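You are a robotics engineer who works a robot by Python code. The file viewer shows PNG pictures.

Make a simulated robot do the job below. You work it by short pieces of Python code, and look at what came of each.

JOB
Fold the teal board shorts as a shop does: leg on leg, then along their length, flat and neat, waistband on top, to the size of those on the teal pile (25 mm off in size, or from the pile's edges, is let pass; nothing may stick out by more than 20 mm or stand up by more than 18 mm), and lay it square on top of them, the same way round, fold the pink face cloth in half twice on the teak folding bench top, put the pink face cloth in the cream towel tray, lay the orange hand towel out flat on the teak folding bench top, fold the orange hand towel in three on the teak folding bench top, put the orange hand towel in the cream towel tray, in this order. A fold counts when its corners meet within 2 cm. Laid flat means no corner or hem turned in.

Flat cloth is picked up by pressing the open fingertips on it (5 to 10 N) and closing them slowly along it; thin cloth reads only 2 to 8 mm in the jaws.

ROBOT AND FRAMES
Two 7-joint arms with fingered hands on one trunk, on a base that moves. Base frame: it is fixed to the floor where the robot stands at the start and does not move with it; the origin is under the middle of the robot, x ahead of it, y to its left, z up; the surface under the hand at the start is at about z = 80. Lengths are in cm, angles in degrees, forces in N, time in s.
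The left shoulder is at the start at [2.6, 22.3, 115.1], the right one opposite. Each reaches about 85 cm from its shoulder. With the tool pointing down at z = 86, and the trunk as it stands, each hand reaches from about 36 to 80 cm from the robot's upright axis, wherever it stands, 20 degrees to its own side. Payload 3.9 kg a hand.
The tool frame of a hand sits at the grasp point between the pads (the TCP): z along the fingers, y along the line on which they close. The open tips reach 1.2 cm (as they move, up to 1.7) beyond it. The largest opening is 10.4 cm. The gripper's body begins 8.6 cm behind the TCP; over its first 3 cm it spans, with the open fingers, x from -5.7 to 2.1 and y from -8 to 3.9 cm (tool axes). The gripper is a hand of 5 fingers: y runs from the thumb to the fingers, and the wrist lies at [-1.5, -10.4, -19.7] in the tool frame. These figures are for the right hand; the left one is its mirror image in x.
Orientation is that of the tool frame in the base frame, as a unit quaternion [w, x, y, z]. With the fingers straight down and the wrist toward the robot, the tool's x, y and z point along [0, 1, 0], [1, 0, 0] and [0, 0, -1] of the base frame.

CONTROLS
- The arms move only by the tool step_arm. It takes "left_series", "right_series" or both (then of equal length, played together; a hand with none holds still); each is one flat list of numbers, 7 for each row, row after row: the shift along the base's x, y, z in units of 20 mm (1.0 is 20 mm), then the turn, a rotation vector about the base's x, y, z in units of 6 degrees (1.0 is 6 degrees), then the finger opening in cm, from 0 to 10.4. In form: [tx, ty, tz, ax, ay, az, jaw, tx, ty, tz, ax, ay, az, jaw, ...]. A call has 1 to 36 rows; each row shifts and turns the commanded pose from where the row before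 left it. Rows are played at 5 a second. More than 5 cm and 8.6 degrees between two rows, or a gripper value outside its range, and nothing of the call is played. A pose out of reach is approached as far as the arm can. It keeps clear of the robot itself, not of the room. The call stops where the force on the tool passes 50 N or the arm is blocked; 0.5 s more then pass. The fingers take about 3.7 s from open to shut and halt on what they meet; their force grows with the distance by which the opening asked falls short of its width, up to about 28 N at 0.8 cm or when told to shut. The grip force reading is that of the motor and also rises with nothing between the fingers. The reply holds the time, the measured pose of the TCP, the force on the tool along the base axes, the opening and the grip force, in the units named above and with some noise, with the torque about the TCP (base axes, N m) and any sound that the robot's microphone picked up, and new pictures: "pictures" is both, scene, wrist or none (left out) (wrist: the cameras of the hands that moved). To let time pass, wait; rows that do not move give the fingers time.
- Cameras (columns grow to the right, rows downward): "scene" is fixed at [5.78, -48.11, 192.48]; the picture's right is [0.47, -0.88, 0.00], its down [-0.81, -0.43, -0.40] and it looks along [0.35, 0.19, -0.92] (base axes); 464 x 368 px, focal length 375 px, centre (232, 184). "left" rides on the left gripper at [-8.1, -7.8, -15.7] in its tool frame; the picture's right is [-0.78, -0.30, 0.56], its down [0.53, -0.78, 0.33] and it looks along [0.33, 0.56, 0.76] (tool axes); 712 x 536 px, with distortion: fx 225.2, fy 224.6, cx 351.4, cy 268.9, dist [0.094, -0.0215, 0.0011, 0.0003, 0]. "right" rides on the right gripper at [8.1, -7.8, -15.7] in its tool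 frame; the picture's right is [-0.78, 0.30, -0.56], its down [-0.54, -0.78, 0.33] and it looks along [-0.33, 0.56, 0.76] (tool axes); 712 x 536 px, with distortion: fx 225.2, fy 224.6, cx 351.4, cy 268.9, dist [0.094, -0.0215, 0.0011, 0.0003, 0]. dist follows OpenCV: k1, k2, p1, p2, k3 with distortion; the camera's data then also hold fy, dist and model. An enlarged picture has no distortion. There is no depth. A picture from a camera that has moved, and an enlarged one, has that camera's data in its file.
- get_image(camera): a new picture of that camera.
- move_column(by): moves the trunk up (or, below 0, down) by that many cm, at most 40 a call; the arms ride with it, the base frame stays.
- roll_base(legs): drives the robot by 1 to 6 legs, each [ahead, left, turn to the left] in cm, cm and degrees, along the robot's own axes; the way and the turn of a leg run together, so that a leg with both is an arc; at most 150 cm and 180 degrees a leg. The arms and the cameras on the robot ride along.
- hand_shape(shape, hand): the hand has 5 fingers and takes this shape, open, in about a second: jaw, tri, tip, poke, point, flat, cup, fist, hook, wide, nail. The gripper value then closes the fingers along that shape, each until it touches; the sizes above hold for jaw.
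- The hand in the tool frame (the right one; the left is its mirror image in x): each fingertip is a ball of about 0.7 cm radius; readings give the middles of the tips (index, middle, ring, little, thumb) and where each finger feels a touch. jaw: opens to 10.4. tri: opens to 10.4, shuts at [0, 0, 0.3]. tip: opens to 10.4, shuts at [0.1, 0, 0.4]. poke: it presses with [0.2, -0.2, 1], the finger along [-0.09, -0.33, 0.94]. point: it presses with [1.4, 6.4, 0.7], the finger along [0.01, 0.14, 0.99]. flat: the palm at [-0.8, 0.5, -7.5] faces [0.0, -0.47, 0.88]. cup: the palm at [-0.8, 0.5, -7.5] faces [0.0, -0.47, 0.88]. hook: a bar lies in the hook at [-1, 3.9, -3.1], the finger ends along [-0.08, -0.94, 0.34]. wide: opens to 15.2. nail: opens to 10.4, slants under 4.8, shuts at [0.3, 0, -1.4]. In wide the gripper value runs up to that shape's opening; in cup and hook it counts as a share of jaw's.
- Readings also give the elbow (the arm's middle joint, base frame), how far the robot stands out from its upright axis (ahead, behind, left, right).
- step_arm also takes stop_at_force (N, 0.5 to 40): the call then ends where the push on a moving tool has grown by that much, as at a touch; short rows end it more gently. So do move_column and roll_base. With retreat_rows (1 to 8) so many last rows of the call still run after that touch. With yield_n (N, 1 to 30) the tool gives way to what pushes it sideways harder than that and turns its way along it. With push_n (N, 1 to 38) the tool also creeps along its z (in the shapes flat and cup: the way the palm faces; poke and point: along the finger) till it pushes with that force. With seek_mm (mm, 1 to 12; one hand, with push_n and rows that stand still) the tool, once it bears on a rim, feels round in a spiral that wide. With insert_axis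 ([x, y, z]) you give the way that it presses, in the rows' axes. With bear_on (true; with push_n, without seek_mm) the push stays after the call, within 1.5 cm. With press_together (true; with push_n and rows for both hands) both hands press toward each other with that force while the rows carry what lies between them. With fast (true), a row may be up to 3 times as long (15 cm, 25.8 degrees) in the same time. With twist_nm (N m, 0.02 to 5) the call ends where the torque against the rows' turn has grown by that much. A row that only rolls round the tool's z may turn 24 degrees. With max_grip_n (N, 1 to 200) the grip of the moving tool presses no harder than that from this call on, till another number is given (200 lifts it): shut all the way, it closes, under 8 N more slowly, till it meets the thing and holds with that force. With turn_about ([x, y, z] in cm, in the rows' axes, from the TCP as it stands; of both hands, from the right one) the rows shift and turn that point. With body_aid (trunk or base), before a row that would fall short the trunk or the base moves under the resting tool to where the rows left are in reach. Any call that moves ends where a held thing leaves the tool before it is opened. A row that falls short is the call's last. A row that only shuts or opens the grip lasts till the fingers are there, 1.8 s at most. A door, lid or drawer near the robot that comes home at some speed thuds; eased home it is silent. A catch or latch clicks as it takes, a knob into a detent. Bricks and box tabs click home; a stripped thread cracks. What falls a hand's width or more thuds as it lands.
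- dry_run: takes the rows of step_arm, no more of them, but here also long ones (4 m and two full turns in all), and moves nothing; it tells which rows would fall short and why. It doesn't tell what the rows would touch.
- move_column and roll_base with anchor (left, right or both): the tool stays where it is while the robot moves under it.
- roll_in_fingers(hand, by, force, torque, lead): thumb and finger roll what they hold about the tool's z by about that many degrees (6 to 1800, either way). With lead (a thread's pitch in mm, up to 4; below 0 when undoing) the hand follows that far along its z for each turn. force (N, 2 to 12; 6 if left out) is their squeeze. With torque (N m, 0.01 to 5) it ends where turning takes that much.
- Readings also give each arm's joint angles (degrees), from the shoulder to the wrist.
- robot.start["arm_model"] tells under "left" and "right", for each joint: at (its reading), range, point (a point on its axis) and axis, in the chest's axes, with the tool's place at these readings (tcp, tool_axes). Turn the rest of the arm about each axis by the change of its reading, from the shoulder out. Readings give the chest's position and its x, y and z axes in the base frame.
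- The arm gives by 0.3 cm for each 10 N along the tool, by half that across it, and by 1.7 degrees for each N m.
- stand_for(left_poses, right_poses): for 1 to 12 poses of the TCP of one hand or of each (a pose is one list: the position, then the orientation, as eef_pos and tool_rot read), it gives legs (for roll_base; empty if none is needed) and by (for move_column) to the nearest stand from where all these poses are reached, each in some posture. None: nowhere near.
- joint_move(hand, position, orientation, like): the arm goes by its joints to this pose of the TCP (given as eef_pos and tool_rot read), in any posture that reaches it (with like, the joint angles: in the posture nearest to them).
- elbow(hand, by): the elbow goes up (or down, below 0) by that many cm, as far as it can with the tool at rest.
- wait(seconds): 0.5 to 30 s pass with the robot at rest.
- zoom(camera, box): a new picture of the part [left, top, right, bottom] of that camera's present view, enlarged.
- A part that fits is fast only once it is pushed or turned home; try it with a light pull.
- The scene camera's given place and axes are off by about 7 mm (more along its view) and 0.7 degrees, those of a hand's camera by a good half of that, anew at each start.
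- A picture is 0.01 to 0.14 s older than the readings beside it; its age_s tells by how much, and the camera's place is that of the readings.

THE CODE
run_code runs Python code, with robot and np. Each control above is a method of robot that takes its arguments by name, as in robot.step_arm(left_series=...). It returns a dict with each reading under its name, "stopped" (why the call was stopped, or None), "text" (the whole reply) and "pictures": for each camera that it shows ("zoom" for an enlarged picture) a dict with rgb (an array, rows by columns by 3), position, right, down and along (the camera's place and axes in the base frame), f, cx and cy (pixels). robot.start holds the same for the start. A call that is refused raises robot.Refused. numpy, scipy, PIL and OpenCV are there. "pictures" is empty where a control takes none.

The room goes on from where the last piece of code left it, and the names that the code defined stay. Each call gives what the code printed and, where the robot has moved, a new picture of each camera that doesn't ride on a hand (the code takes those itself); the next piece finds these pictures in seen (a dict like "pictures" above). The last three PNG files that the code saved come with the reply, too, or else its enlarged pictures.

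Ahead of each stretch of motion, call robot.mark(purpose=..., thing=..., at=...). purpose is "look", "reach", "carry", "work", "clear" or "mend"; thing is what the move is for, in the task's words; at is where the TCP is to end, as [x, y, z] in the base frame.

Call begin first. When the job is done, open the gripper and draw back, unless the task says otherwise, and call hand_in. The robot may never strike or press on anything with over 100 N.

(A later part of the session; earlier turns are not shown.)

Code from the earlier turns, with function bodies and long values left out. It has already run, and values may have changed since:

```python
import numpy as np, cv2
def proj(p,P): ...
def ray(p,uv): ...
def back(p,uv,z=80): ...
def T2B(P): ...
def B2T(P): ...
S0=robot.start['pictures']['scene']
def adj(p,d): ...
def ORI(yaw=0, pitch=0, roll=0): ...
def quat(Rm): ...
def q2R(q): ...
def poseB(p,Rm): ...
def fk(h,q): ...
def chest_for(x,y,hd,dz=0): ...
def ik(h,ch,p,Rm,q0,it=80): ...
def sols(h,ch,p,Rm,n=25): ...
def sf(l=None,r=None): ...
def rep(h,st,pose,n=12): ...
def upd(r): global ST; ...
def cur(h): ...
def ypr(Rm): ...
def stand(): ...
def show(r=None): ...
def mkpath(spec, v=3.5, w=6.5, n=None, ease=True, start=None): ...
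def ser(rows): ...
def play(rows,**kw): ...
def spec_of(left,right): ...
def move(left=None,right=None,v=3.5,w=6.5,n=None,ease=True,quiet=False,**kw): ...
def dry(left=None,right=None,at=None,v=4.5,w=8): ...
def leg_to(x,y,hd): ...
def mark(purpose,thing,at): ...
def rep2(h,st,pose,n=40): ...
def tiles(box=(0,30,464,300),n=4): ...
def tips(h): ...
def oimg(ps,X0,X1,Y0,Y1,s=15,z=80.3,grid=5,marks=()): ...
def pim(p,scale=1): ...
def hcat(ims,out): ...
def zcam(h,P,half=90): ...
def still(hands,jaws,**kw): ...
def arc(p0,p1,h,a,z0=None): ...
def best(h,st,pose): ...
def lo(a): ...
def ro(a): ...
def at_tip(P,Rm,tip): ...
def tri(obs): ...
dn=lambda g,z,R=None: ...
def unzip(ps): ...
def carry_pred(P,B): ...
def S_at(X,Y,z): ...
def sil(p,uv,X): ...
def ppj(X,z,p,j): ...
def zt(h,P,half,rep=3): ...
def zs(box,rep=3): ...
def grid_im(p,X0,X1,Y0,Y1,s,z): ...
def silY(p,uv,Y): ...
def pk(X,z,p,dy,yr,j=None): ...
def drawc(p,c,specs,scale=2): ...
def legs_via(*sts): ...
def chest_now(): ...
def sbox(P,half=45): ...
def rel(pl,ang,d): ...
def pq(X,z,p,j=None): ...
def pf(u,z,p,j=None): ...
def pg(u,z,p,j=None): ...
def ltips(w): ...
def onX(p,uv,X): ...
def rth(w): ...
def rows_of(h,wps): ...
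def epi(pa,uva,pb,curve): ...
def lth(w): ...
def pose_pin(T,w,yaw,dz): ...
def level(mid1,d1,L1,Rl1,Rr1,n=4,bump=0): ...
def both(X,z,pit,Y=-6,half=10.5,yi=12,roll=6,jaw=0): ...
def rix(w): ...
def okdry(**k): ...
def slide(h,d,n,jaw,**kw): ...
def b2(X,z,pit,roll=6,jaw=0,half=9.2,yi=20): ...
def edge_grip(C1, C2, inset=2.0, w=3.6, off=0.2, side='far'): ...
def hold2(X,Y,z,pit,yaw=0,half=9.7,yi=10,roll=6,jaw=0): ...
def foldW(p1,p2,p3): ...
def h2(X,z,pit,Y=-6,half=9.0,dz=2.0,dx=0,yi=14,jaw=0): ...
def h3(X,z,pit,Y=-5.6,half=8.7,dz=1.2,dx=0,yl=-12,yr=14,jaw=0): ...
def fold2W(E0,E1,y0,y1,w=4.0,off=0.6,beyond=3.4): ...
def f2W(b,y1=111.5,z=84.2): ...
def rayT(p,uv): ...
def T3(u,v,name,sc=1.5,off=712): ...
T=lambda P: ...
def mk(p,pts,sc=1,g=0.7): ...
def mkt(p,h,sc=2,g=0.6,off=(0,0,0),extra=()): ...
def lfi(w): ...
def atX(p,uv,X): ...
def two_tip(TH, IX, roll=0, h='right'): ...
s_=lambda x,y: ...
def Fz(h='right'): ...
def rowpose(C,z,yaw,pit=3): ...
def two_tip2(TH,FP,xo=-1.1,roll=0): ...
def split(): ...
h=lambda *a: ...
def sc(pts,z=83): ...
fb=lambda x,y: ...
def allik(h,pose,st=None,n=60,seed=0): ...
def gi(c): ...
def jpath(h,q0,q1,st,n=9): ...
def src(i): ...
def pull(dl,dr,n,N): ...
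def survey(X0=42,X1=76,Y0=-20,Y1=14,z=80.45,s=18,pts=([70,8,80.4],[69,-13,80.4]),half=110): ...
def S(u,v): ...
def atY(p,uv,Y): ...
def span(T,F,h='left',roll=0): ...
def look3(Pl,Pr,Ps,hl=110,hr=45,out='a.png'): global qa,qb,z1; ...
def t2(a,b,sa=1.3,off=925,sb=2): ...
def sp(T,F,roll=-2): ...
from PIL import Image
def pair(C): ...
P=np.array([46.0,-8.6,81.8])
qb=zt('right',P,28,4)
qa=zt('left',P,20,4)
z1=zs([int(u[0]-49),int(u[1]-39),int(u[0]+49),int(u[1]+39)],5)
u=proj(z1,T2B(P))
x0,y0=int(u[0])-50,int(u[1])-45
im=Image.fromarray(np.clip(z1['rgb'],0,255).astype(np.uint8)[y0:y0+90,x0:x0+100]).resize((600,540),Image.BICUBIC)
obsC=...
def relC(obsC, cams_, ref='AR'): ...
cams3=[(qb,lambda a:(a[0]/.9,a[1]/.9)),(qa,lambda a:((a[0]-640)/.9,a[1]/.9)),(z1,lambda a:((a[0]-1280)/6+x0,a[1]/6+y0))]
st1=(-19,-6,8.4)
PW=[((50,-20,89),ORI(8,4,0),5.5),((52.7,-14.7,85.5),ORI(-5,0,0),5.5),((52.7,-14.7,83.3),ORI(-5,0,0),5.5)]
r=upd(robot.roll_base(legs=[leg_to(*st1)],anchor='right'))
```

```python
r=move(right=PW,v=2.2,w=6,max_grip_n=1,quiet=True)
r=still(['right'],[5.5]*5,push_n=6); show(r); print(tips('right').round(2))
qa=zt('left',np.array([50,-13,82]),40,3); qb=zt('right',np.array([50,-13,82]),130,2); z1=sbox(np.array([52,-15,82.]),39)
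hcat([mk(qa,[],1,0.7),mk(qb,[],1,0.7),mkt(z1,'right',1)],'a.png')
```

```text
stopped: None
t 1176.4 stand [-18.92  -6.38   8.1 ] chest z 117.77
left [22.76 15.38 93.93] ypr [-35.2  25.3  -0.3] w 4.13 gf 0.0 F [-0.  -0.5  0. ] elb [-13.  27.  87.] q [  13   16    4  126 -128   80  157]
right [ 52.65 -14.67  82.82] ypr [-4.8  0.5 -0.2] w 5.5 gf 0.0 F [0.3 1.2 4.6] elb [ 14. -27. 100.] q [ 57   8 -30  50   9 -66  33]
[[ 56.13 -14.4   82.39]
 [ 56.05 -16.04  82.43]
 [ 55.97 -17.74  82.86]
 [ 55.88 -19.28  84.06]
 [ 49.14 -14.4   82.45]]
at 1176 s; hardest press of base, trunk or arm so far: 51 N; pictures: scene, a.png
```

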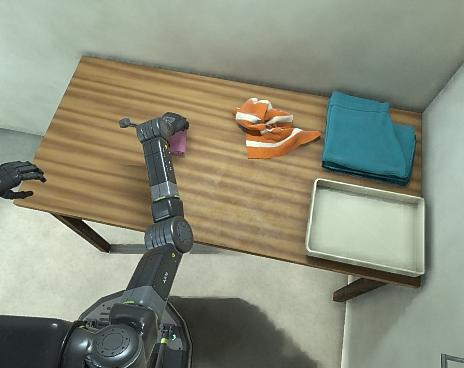

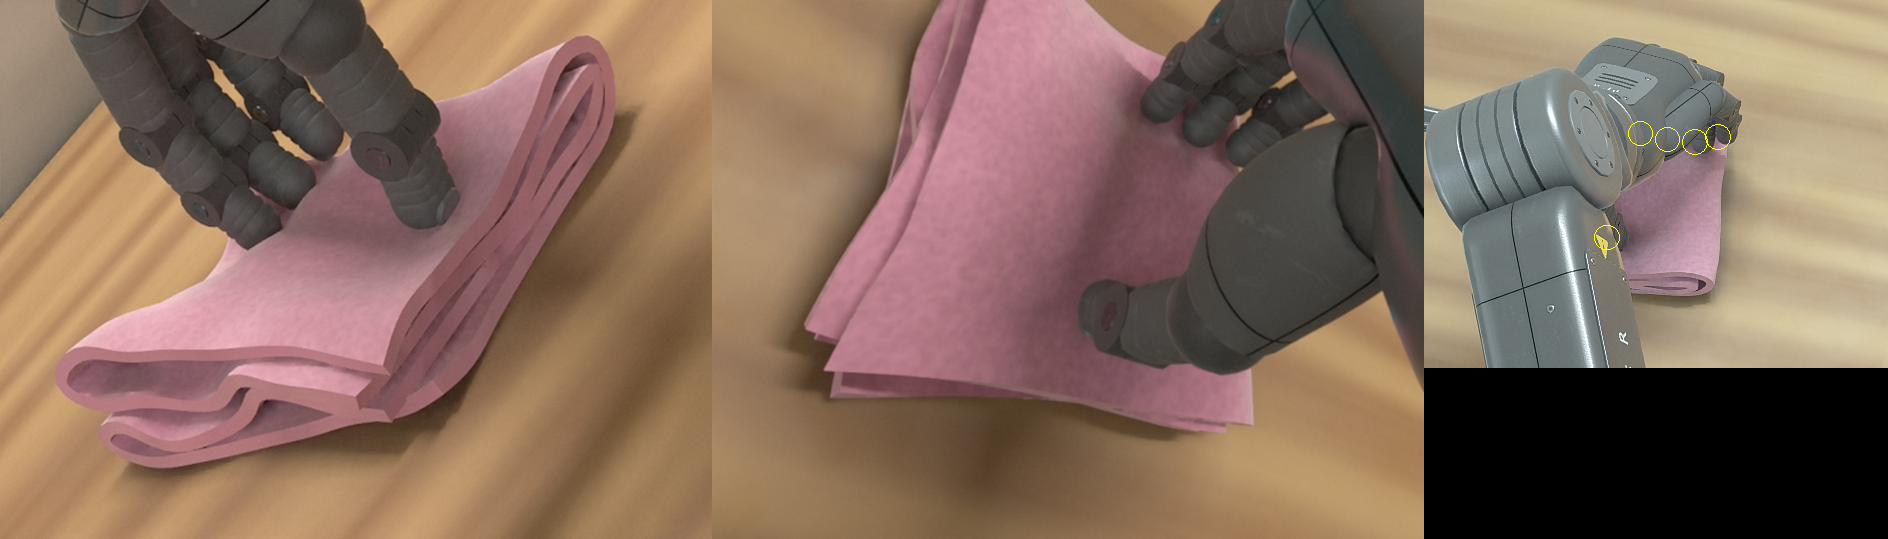

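```python
print(r['text'][:900])
mark('carry','pink face cloth: slide it to the bench edge for a grip on all layers',(21.6,-13,82.8))
p,Rm=cur('right')
r=move(right=[((36,-15,p[2]),ORI(8,-1.5,-0.5),5.5)],v=1.5,w=5,push_n=5.5); print(tips('right').round(2))
qa=zt('left',np.array([33,-13,82]),55,3); qb=zt('right',np.array([33,-13,82]),130,2); z1=sbox(np.array([36,-15,82.]),39)
hcat([mk(qa,[],1,0.7),mk(qb,[],1,0.7),mkt(z1,'right',1)],'a.png')
```

```text
t: 1176.4
left_eef_pos: [17.82, 20.9, 93.93]
left_tool_rot: [0.18, 0.798, 0.561, 0.124]
left_ft_force: [0.1, -0.5, 0.0]
left_mean force: [0.11, -0.56, -0.09]
left_wrist_torque: [0.06, 0.05, 0.07]
left_grip_width: 4.13
left_finger_force: 0.0
left_shape: jaw
left_fingertips: [[-0.61, 2.86, 0.36], [1.12, 2.73, 0.42], [2.87, 2.75, 0.03], [4.21, 3.01, -1.17], [-0.03, -2.78, 0.21]]
left_joint angles: [12.9, 16.2, 3.5, 125.5, -127.7, 79.6, 156.6]
left_elbow: [-20.1, 22.0, 87.2]
right_eef_pos: [54.66, -0.07, 82.82]
right_tool_rot: [0.004, 0.638, 0.77, 0.002]
right_ft_force: [0.0, 1.2, 4.6]
right_mean force: [0.64, 1.28, 2.55]
right_wrist_torque: [-0.15, 0.0, -0.08]
right_grip_width: 5.5
right_finger_force: 0.0
right_shape: jaw
right_fingertips: [[0.57, 3.44, 0.46], [-1.08, 3.5, 0.42], [-2.78, 3.56, 0.0], [-4.32, 3.61, -1.19], [-0.02, -3.53, 0.34]]
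right_joint angles: [56.8, 7.7, -30.1, 49.5, 9.1
stopped: None
t 1179.6 stand [-18.92  -6.38   8.1 ] chest z 117.77
left [22.72 15.33 93.96] ypr [-35.1  25.2  -0.2] w 4.13 gf 0.0 F [-0.1 -0.6 -0.1] elb [-13.  27.  87.] q [  13   16    4  126 -128   80  157]
right [ 36.03 -15.07  82.68] ypr [ 7.6 -1.3 -0.5] w 5.54 gf 0.0 F [3.2 0.4 5.6] elb [  5. -36.  92.] q [ 32  20 -29 100  14 -84  31]
[[ 39.42 -13.99  82.22]
 [ 39.64 -15.68  82.19]
 [ 39.93 -17.35  82.62]
 [ 40.21 -18.86  83.82]
 [ 32.42 -15.57  82.53]]
at 1180 s; hardest press of base, trunk or arm so far: 51 N; pictures: scene, a.png
```

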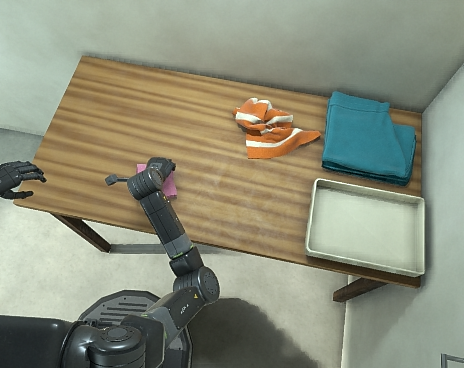

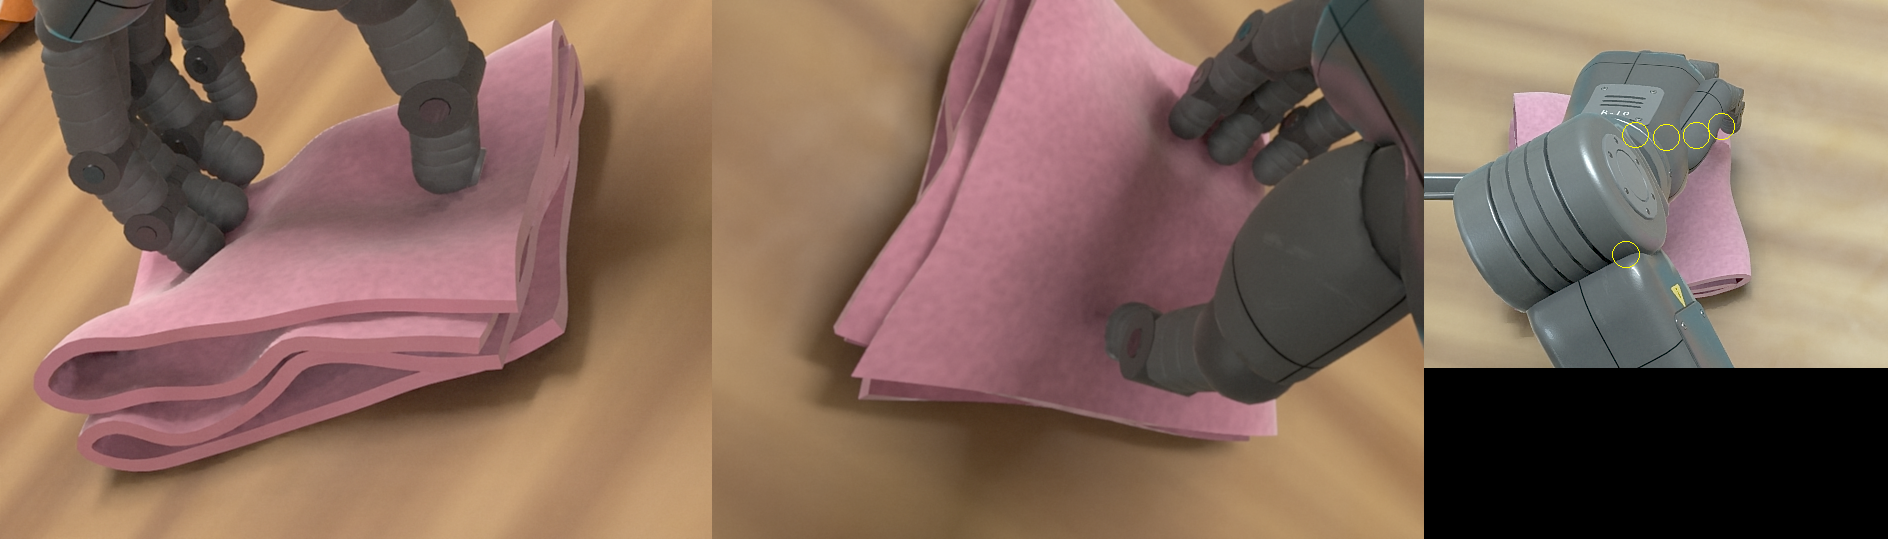

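```python
p,Rm=cur('right')
W=[((29,-14.5,p[2]),ORI(40,1.5,-0.5),5.5),((21.9,-14,p[2]),ORI(78,1.5,-0.5),5.5)]
if okdry(right=W):
    r=move(right=W,v=1.5,w=5.5,push_n=5.5); print(tips('right').round(2))
    qa=zt('left',np.array([20,-13,82]),70,3); qb=zt('right',np.array([19,-15,82]),150,2); z1=sbox(np.array([21,-15,82.]),39)
    hcat([mk(qa,[],1,0.7),mk(qb,[],1,0.7),mkt(z1,'right',1)],'a.png')
```

```text
stopped: None
t 1183.0 stand [-18.92  -6.38   8.1 ] chest z 117.77
left [22.71 15.29 93.97] ypr [-35.1  25.2  -0.2] w 4.13 gf 0.1 F [-0.  -0.5 -0.1] elb [-13.  27.  87.] q [  13   16    4  126 -128   80  157]
right [ 21.88 -13.99  82.56] ypr [77.7  1.2 -0.5] w 5.5 gf 0.0 F [3.1 0.4 5.7] elb [  1. -47.  95.] q [ 26  41 -33 114  66 -72 -28]
[[ 22.02 -10.42  82.26]
 [ 23.71 -10.84  82.26]
 [ 25.35 -11.1   82.66]
 [ 26.85 -11.4   83.87]
 [ 21.13 -17.54  82.24]]
at 1184 s; hardest press of base, trunk or arm so far: 51 N; pictures: scene, a.png
```

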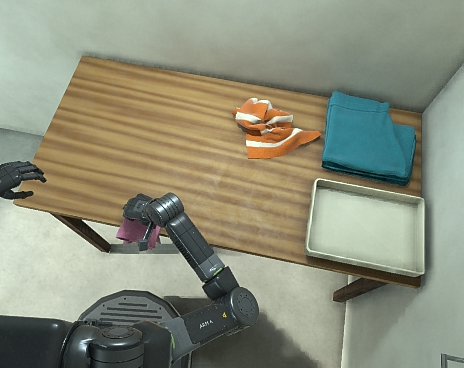

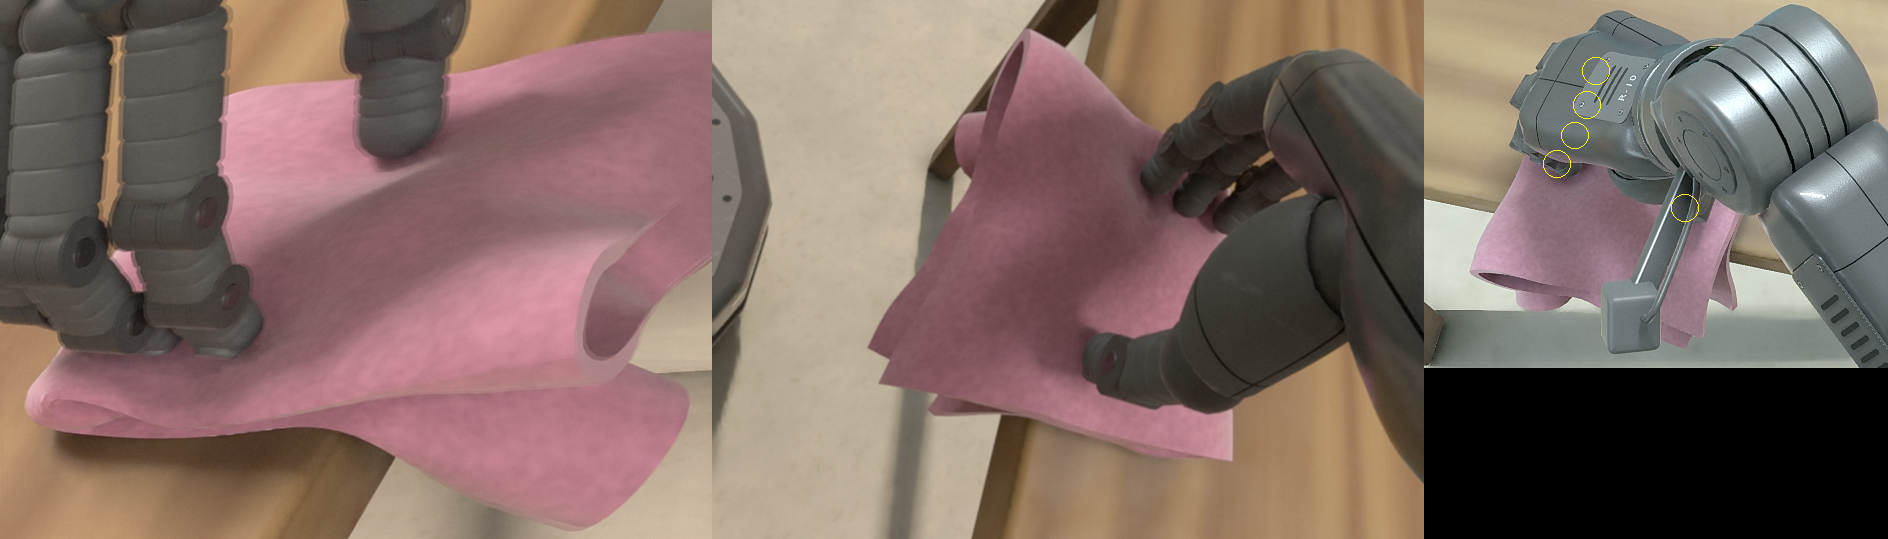

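```python
z1=sbox(np.array([19,-15,81.]),39); qb=zt('right',np.array([16,-19,80]),75,3); qa=zt('left',np.array([18,-12,80]),110,3)
hcat([mk(qb,[],1.2,0.7),mk(z1,[],2)],'a.png')
hcat([oimg([z1],10,30,-26,-2,s=28,z=80,grid=2),mk(qa,[],1,0.7)],'b.png')
```

```text
at 1184 s; hardest press of base, trunk or arm so far: 51 N; pictures: a.png, b.png
```

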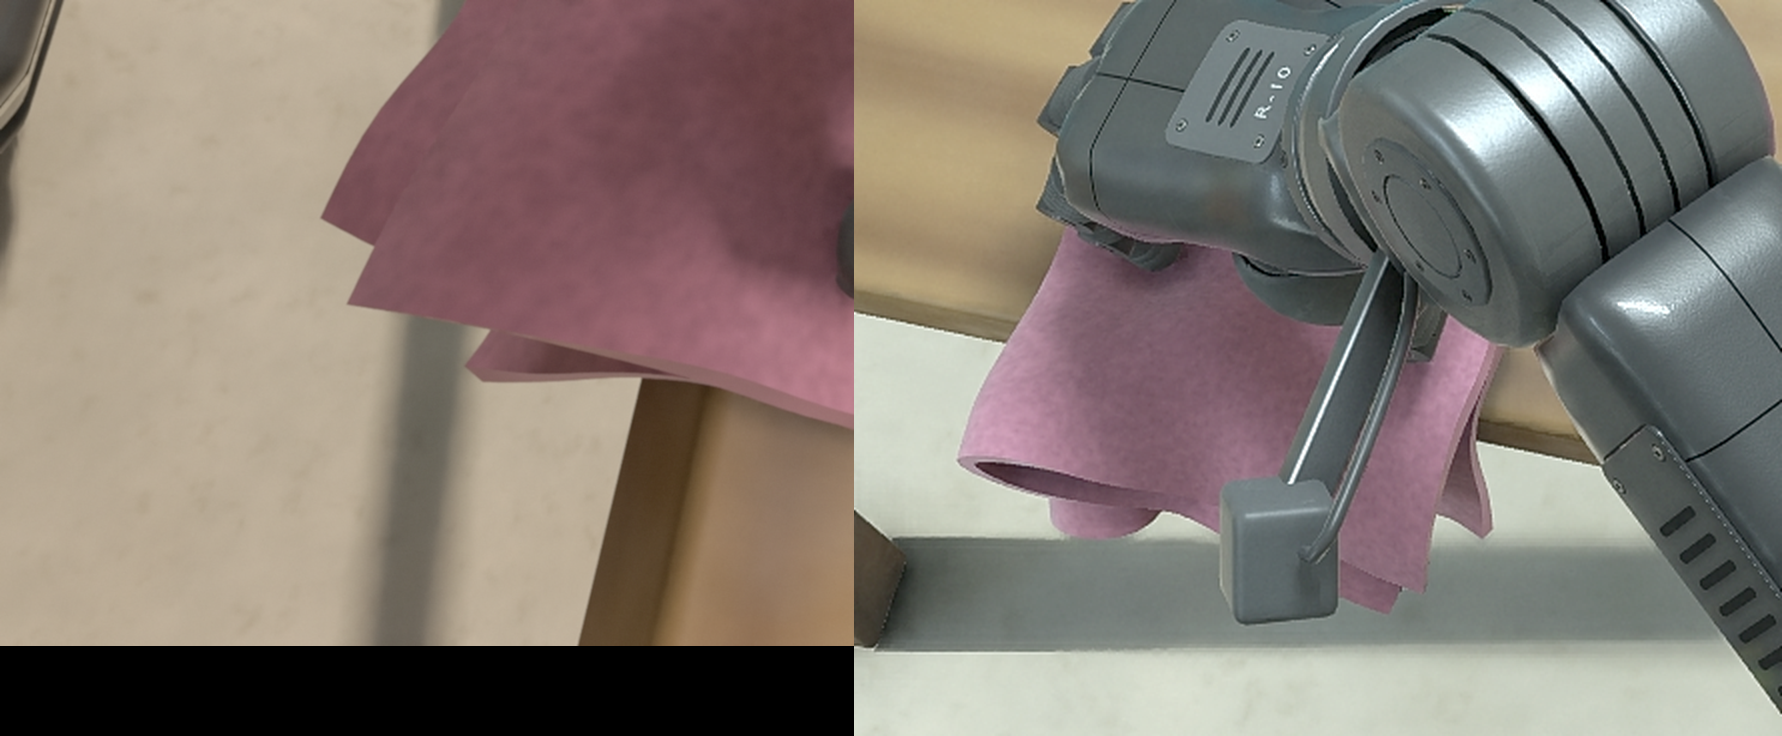

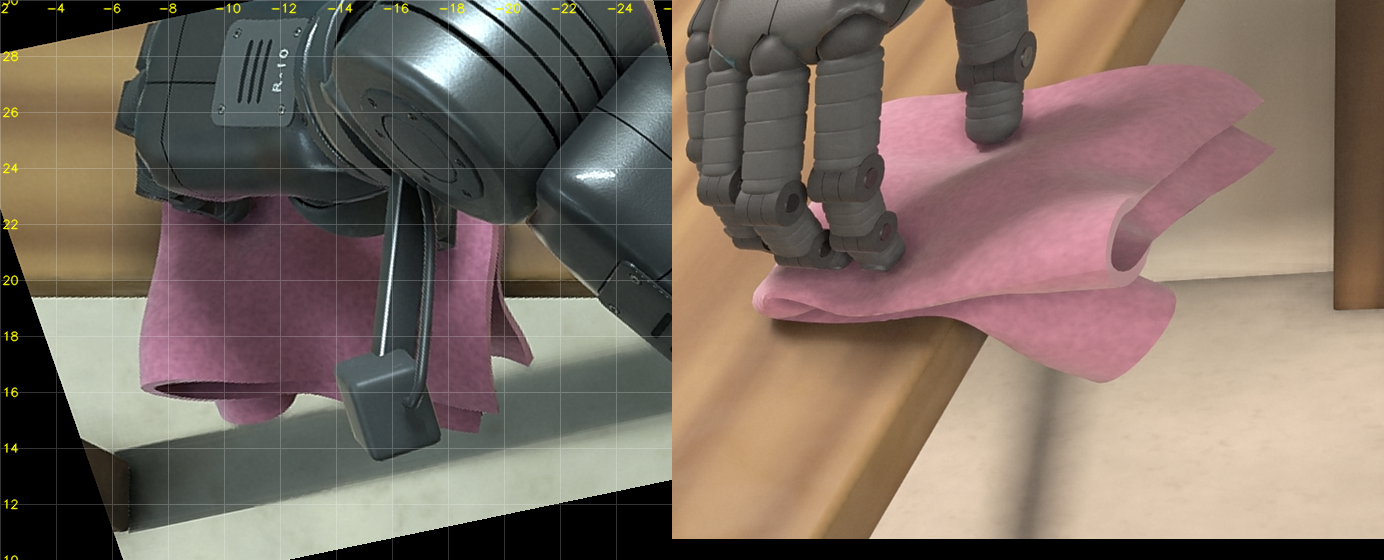

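```python
for n_,a,b in [('AR',(348,303),(1424,592)),('AL',(321,217),(1392,612)),('BR',(467,366),(1480,537)),('BRb',(484,381),(1492,532))]:
    print(n_,t2(a,b,1.2,854))
for n_,a,b in [('AR',(1263,101),(1424,592)),('AL',(1275,150),(1392,612)),('MA',(1112,245),(962,459)),('MB',(1103,381),(1075,532))]:
    print(n_,tri([(qa,(a[0]-672,a[1])),(z1,((b[0]-854)/2,b[1]/2))]))
```

```text
AR (array([ 16.2 , -18.49,  74.83]), [6.1, 1.9])
AL (array([ 15.81, -17.19,  72.71]), [11.5, 4.2])
BR (array([ 18.67, -18.9 ,  72.24]), [3.5, 1.3])
BRb (array([ 19.  , -19.1 ,  72.03]), [7.8, 2.9])
AR (array([ 15.22, -19.78,  79.89]), [4.3, 1.6])
AL (array([ 14.79, -18.8 ,  78.59]), [4.8, 1.8])
MA (array([15.36, -8.53, 83.78]), [3.3, 1.1])
MB (array([15.93, -9.56, 77.07]), [17.1, 7.7])
at 1184 s; hardest press of base, trunk or arm so far: 51 N; pictures: none, as the robot has not moved
```

```python
RC=ORI(-22,80,0)
pre=at_tip([13.0,-13.3,76.0],RC,lth(6.5)); print(pre[0])
LA=[((15,6,90),ORI(-33,45,0),5),((12,-6,83),ORI(-27,70,0),6),(*pre,6.5)]
fin=[(*at_tip([18.2,-15.4,75.8],RC,lth(6.5)),6.5),(*at_tip([17.7,-15.4,79.8],RC,lth(1.3)),0),((16,-14,90),ORI(-25,60,0),0),((22,-10,100),ORI(-35,35,0),0)]
print(okdry(left=LA+fin))
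for ps in (pre,fin[0][:2]):
    print(allik('left',ps,n=20)[:4])
for st_ in [(-8,-40,-45),(-5,-42,-35),(0,-40,-30)]:
    print(st_)
    for ps in [((34,-88,95),ORI(-90,45,0)),((34,-80,83),ORI(-90,32,0))]:
        print('   ',allik('left',(np.array(ps[0],float),ps[1]),st=st_,n=14)[:2])
```

```text
[ 13.39 -13.46  80.03]
True
[(37, [14, 14, -86, 87, -117, -67, 124], [-14.0, 23.0, 83.0]), (34, [0, 11, -66, 87, 42, 54, -45], [-21.0, 20.0, 83.0]), (27, [-12, 4, -49, 87, 17, 47, -28], [-26.0, 16.0, 83.0]), (26, [-12, 3, -48, 87, 15, 47, -27], [-27.0, 15.0, 83.0])]
[(32, [19, 9, -84, 79, -115, -65, 127], [-10.0, 20.0, 84.0]), (29, [8, 6, -68, 79, 47, 54, -45], [-16.0, 18.0, 82.0]), (28, [7, 5, -66, 79, -136, -53, 137], [-17.0, 18.0, 82.0]), (27, [3, 4, -61, 79, 38, 51, -40], [-18.0, 17.0, 82.0])]
(-8, -40, -45)
    [(44, [54, 21, -54, 84, 46, -20, 5], [35.0, -37.0, 96.0]), (30, [42, 7, -28, 84, 50, -36, -24], [27.0, -40.0, 91.0])]
    [(53, [47, 30, -60, 89, 45, -23, 7], [35.0, -30.0, 95.0]), (30, [27, 7, -19, 89, 47, -47, -32], [23.0, -34.0, 86.0])]
(-5, -42, -35)
    [(32, [53, 9, -55, 82, 48, -23, -3], [33.0, -37.0, 95.0]), (27, [47, 4, -44, 82, 50, -30, -16], [30.0, -38.0, 92.0])]
    [(43, [46, 20, -61, 88, 47, -26, -1], [34.0, -30.0, 93.0]), (24, [28, 1, -28, 88, -134, 47, 147], [23.0, -35.0, 86.0])]
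(0, -40, -30)
    [(21, [98, -2, -122, 78, -41, -27, 149], [41.0, -41.0, 117.0]), (21, [53, -2, -58, 78, 39, -24, 2], [35.0, -37.0, 95.0])]
    [(31, [43, 8, -60, 86, 39, -31, -2], [34.0, -31.0, 90.0]), (21, [90, 5, -126, 86, -33, -24, 133], [43.0, -37.0, 112.0])]
at 1184 s; hardest press of base, trunk or arm so far: 51 N; pictures: scene
```

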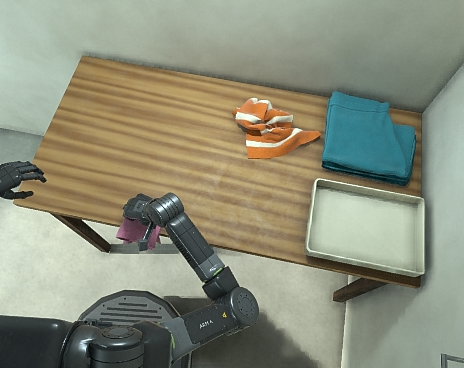

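```python
mark('reach','pink face cloth: clamp all four layers at the overhang',(18,-15.5,81))
pre=at_tip([11.8,-13.0,76.0],RC,lth(7.3))
LA=[((15,6,90),ORI(-33,45,0),5),((11,-5,83),ORI(-27,70,0),6.6),(*pre,7.3)]
if okdry(left=LA):
    r=move(left=LA,v=2.6,w=7); print(tips('left').round(2))
    qa=zt('left',np.array([17,-16,79]),110,3); qb=zt('right',np.array([16,-17,80]),110,3); z1=sbox(np.array([17,-15,81.]),39)
    hcat([mk(qa,[],1.1,0.6),mk(qb,[],0.85,0.7),mkt(z1,'left',1)],'a.png')
```

```text
stopped: None
t 1187.7 stand [-18.92  -6.38   8.1 ] chest z 117.76
left [ 12.19 -13.32  80.46] ypr [-22.4  80.1   0.3] w 7.1 gf 0.0 F [-0.1 -0.1  0. ] elb [-21.  21.  85.] q [   1   11  -70   82 -137  -59  136]
right [ 21.75 -14.03  82.58] ypr [77.9  1.2 -0.5] w 5.54 gf 0.0 F [2.3 0.5 6.1] elb [  1. -47.  95.] q [ 26  41 -33 114  66 -72 -28]
[[ 13.04 -14.34  84.62]
 [ 13.62 -12.71  84.6 ]
 [ 13.95 -11.03  84.67]
 [ 13.36  -9.21  84.9 ]
 [ 11.8  -13.17  76.05]]
at 1188 s; hardest press of base, trunk or arm so far: 51 N; pictures: scene, a.png
```

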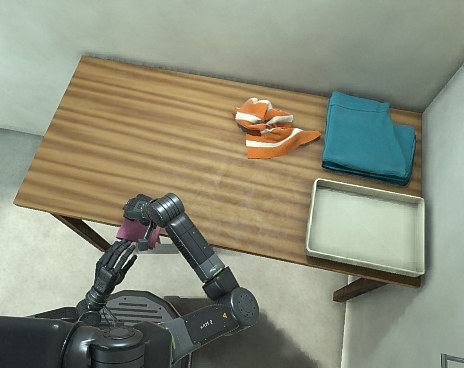

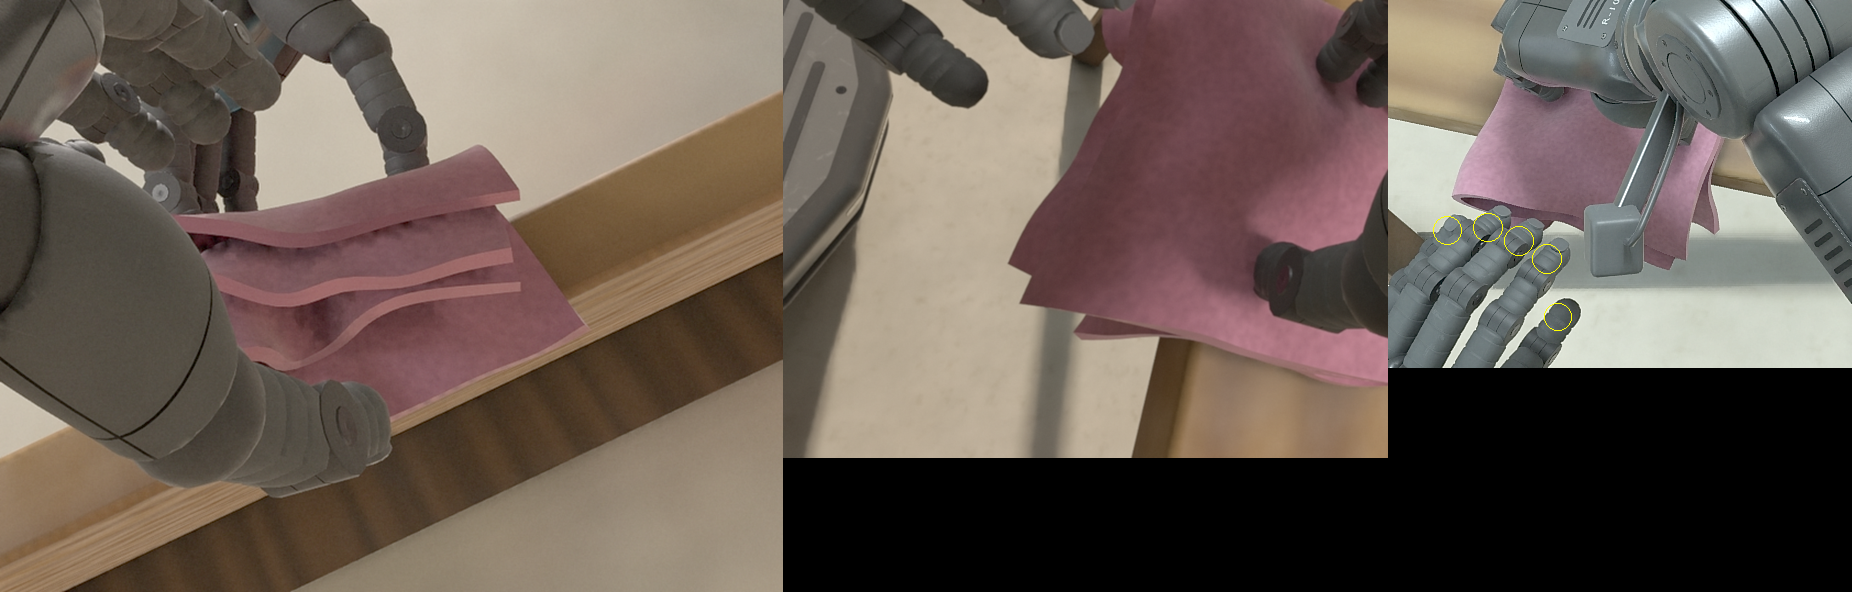

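```python
fa=lambda a:(a[0]/1.1,a[1]/1.1); fb=lambda a:((a[0]-783)/.85,a[1]/.85); fs=lambda a:(a[0]-1388,a[1])
for n_,a,b,s in [('AR',(519,191),(1020,302),(1686,257)),('AL',(511,249),(1008,263),(1670,268)),('BR',(586,323),(1074,332),(1714,233))]:
    print(n_,tri([(qa,fa(a)),(qb,fb(b))]),tri([(qa,fa(a)),(z1,fs(s))]))
def atX(p,uv,X):
    o=B2T(np.asarray(p['position'])); d=B2T(ray(p,uv)[0]); return (o+d*(X-o[0])/d[0]).round(2)
for uv in [(700,127),(700,248),(700,290),(700,398)]: print(atX(qa,fa(uv),19.5))
for uv in [(586,325),(540,353),(470,382),(400,414)]: print(atX(qa,fa(uv),17.4))
print(atX(qa,fa((520,283)),15.2))
```

```text
AR (array([ 15.14, -19.36,  80.08]), [16.4, 25.8]) (array([ 15.43, -19.86,  80.11]), [1.2, 0.6])
AL (array([ 14.78, -18.37,  78.8 ]), [16.1, 22.1]) (array([ 14.98, -18.85,  78.77]), [0.1, 0.1])
BR (array([ 17.48, -19.62,  76.61]), [16.9, 22.2]) (array([ 17.66, -20.1 ,  76.59]), [2.3, 1.2])
[ 19.5  -26.8   80.35]
[ 19.5  -24.64  77.17]
[ 19.5  -23.94  76.14]
[ 19.5  -22.25  73.66]
[ 17.4  -20.07  76.52]
[ 17.4  -18.62  76.38]
[ 17.4  -16.6   76.47]
[ 17.4  -14.54  76.49]
[ 15.2  -18.66  77.96]
at 1188 s; hardest press of base, trunk or arm so far: 51 N; pictures: none, as the robot has not moved
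```

```python
RC=ORI(-20,86,0)
def thp(x,z,w,R_=None,Y=-15.3):
    R_=RC if R_ is None else R_
    return (*at_tip([x,Y,z],R_,lth(w)),w)
W=[thp(14.5,74.9,8.1,Y=-14.5),thp(18.3,75.0,8.1),thp(18.35,76.5,6.7),thp(18.0,78.0,5.1)]
if okdry(left=W):
    r=move(left=W,v=1.0,w=4,max_grip_n=8); print(tips('left').round(2))
    qa=zt('left',np.array([17,-17,79]),110,3); qb=zt('right',np.array([16,-17,80]),110,3); z1=sbox(np.array([17,-15,81.]),39)
    hcat([mk(qa,[],1.1,0.6),mk(qb,[],0.85,0.7),mkt(z1,'left',1)],'a.png')
```

```text
stopped: stopped in row 10 (left hand): the held thing left the tool; the commanded pose is now the measured one
t 1191.0 stand [-18.92  -6.38   8.1 ] chest z 117.74
left [ 17.96 -15.19  81.33] ypr [-20.9  85.9   0.9] w 5.09 gf 0.1 F [-0.2 -0.5 -0.2] elb [-14.  17.  85.] q [  11    3  -73   69 -133  -67  138]
right [ 21.81 -14.01  82.71] ypr [77.9  1.4 -0.6] w 5.5 gf 0.1 F [ 1.5 -0.1  3.4] elb [  1. -47.  95.] q [ 26  41 -33 114  66 -72 -28]
[[ 18.31 -15.94  84.61]
 [ 18.85 -14.32  84.59]
 [ 19.14 -12.68  84.6 ]
 [ 18.54 -10.92  84.89]
 [ 18.01 -15.22  77.99]]
at 1191 s; hardest press of base, trunk or arm so far: 51 N; pictures: scene, a.png
```

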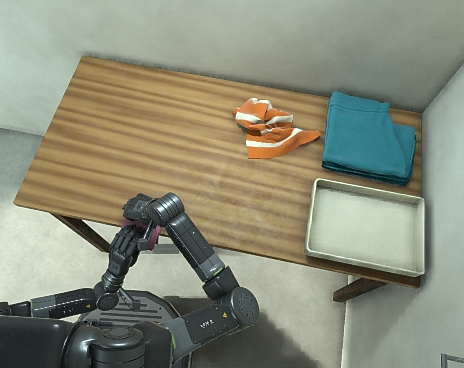

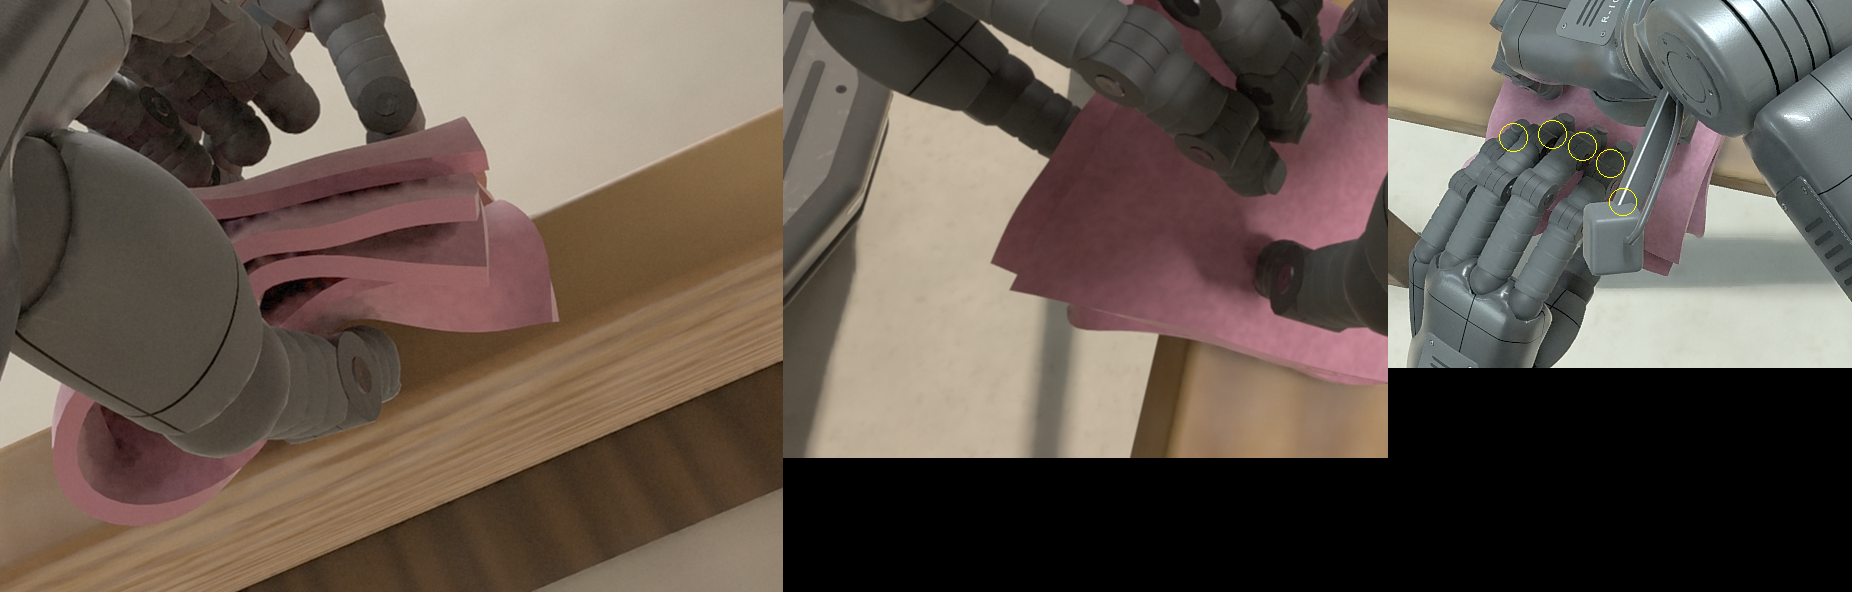

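```python
qa=zt('left',np.array([17,-17,78.8]),60,4); qb=zt('right',np.array([16.5,-19,78.5]),45,4)
im=mk(qa,[],1.5,0.55); hcat([im,mk(qb,[],1.1,0.55)],'a.png')
p0=gi('left'); print(B2T(np.asarray(qa['position'])))
```

```text
[ -0.02 -17.26  74.74]
at 1191 s; hardest press of base, trunk or arm so far: 51 N; pictures: a.png
```

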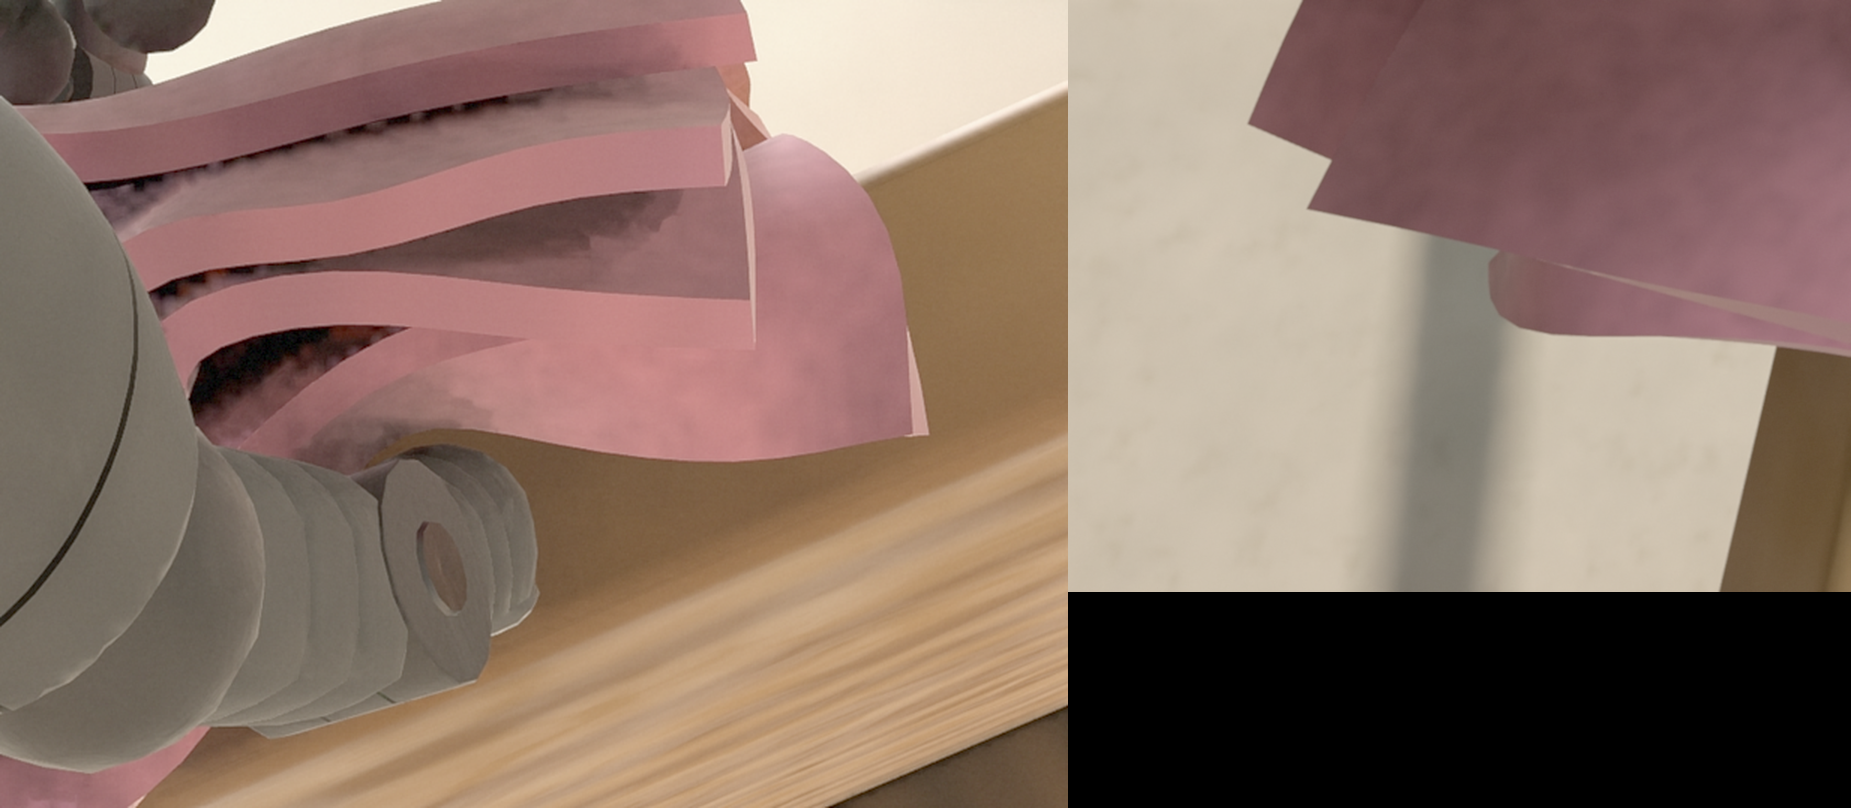

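```python
W=[thp(17.1,78.05,5.1,Y=-15.2),thp(16.1,78.5,5.1,Y=-15.2)]
r=move(left=W,v=0.5,w=4); print(tips('left').round(2))
qa=zt('left',np.array([16,-17,79]),70,4); qb=zt('right',np.array([16.5,-19,78.5]),55,4)
im=mk(qa,[],1.5,0.55); hcat([im,mk(qb,[],1.1,0.55)],'a.png')
```

```text
stopped: None
t 1192.5 stand [-18.92  -6.38   8.1 ] chest z 117.74
left [ 16.06 -15.18  81.82] ypr [-20.1  85.9   0.2] w 5.09 gf 0.1 F [-0.4 -0.5  0. ] elb [-16.  18.  85.] q [   9    5  -74   72 -133  -67  136]
right [ 21.8  -14.01  82.71] ypr [77.8  1.4 -0.6] w 5.54 gf 0.1 F [1.3 0.2 3.3] elb [  1. -47.  95.] q [ 26  41 -33 114  66 -72 -28]
[[ 16.4  -15.92  85.1 ]
 [ 16.94 -14.3   85.08]
 [ 17.23 -12.66  85.09]
 [ 16.63 -10.9   85.38]
 [ 16.1  -15.21  78.48]]
at 1193 s; hardest press of base, trunk or arm so far: 51 N; pictures: scene, a.png
```

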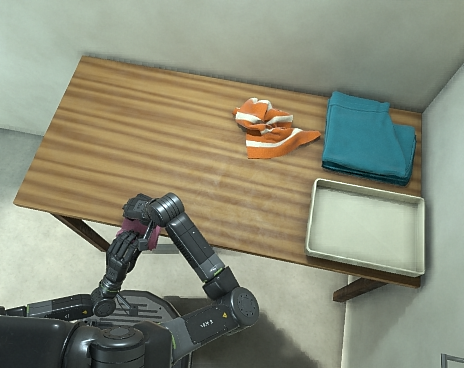

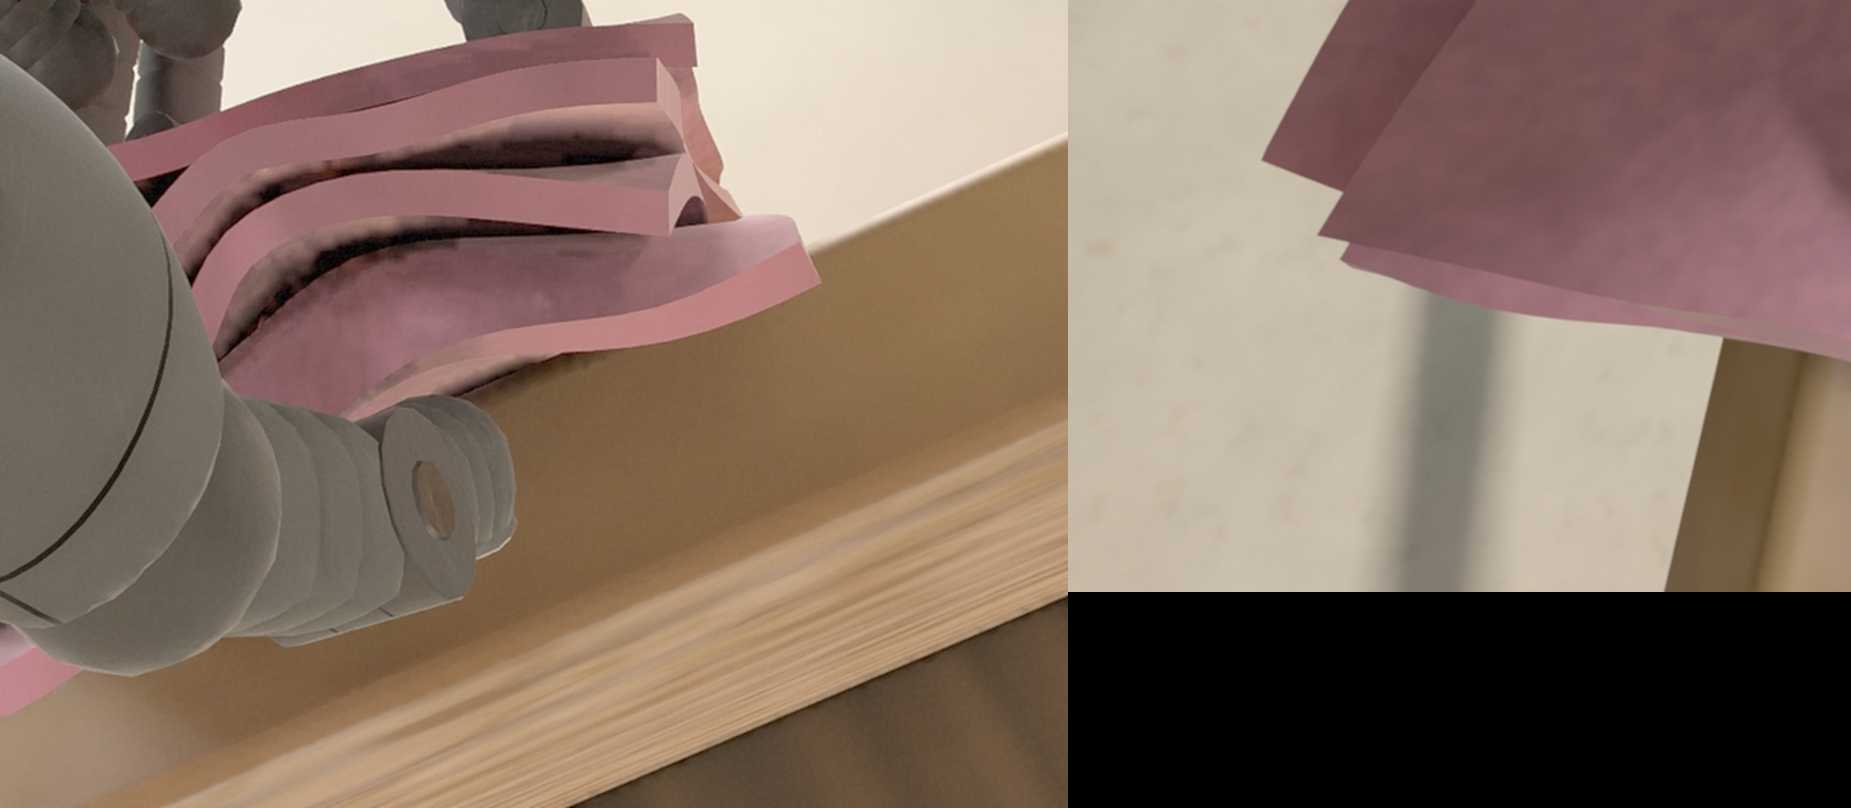

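```python
W=[thp(16.0,79.2,4.6,Y=-15.4),thp(17.6,79.25,4.2,Y=-15.7)]
r=move(left=W,v=0.5,w=4); print(tips('left').round(2))
qa=zt('left',np.array([16,-17,80]),80,4); qb=zt('right',np.array([16,-18,80]),70,4)
im=mk(qa,[],1.5,0.55); hcat([im,mk(qb,[],1.1,0.55)],'a.png')
```

```text
stopped: None
t 1194.2 stand [-18.92  -6.37   8.1 ] chest z 117.74
left [ 17.52 -15.71  82.2 ] ypr [-20.1  85.9   0.2] w 4.1 gf 0.2 F [-0.5 -0.6  0. ] elb [-15.  17.  85.] q [  11    3  -74   71 -132  -66  136]
right [ 21.78 -13.95  82.73] ypr [77.9  1.4 -0.6] w 5.47 gf 0.4 F [1.5 1.6 3.5] elb [  1. -46.  95.] q [ 26  41 -33 114  66 -72 -28]
[[ 17.92 -16.47  84.94]
 [ 18.47 -14.82  84.98]
 [ 18.63 -13.11  85.09]
 [ 18.05 -11.3   85.4 ]
 [ 17.6  -15.77  79.3 ]]
at 1194 s; hardest press of base, trunk or arm so far: 51 N; pictures: scene, a.png
```

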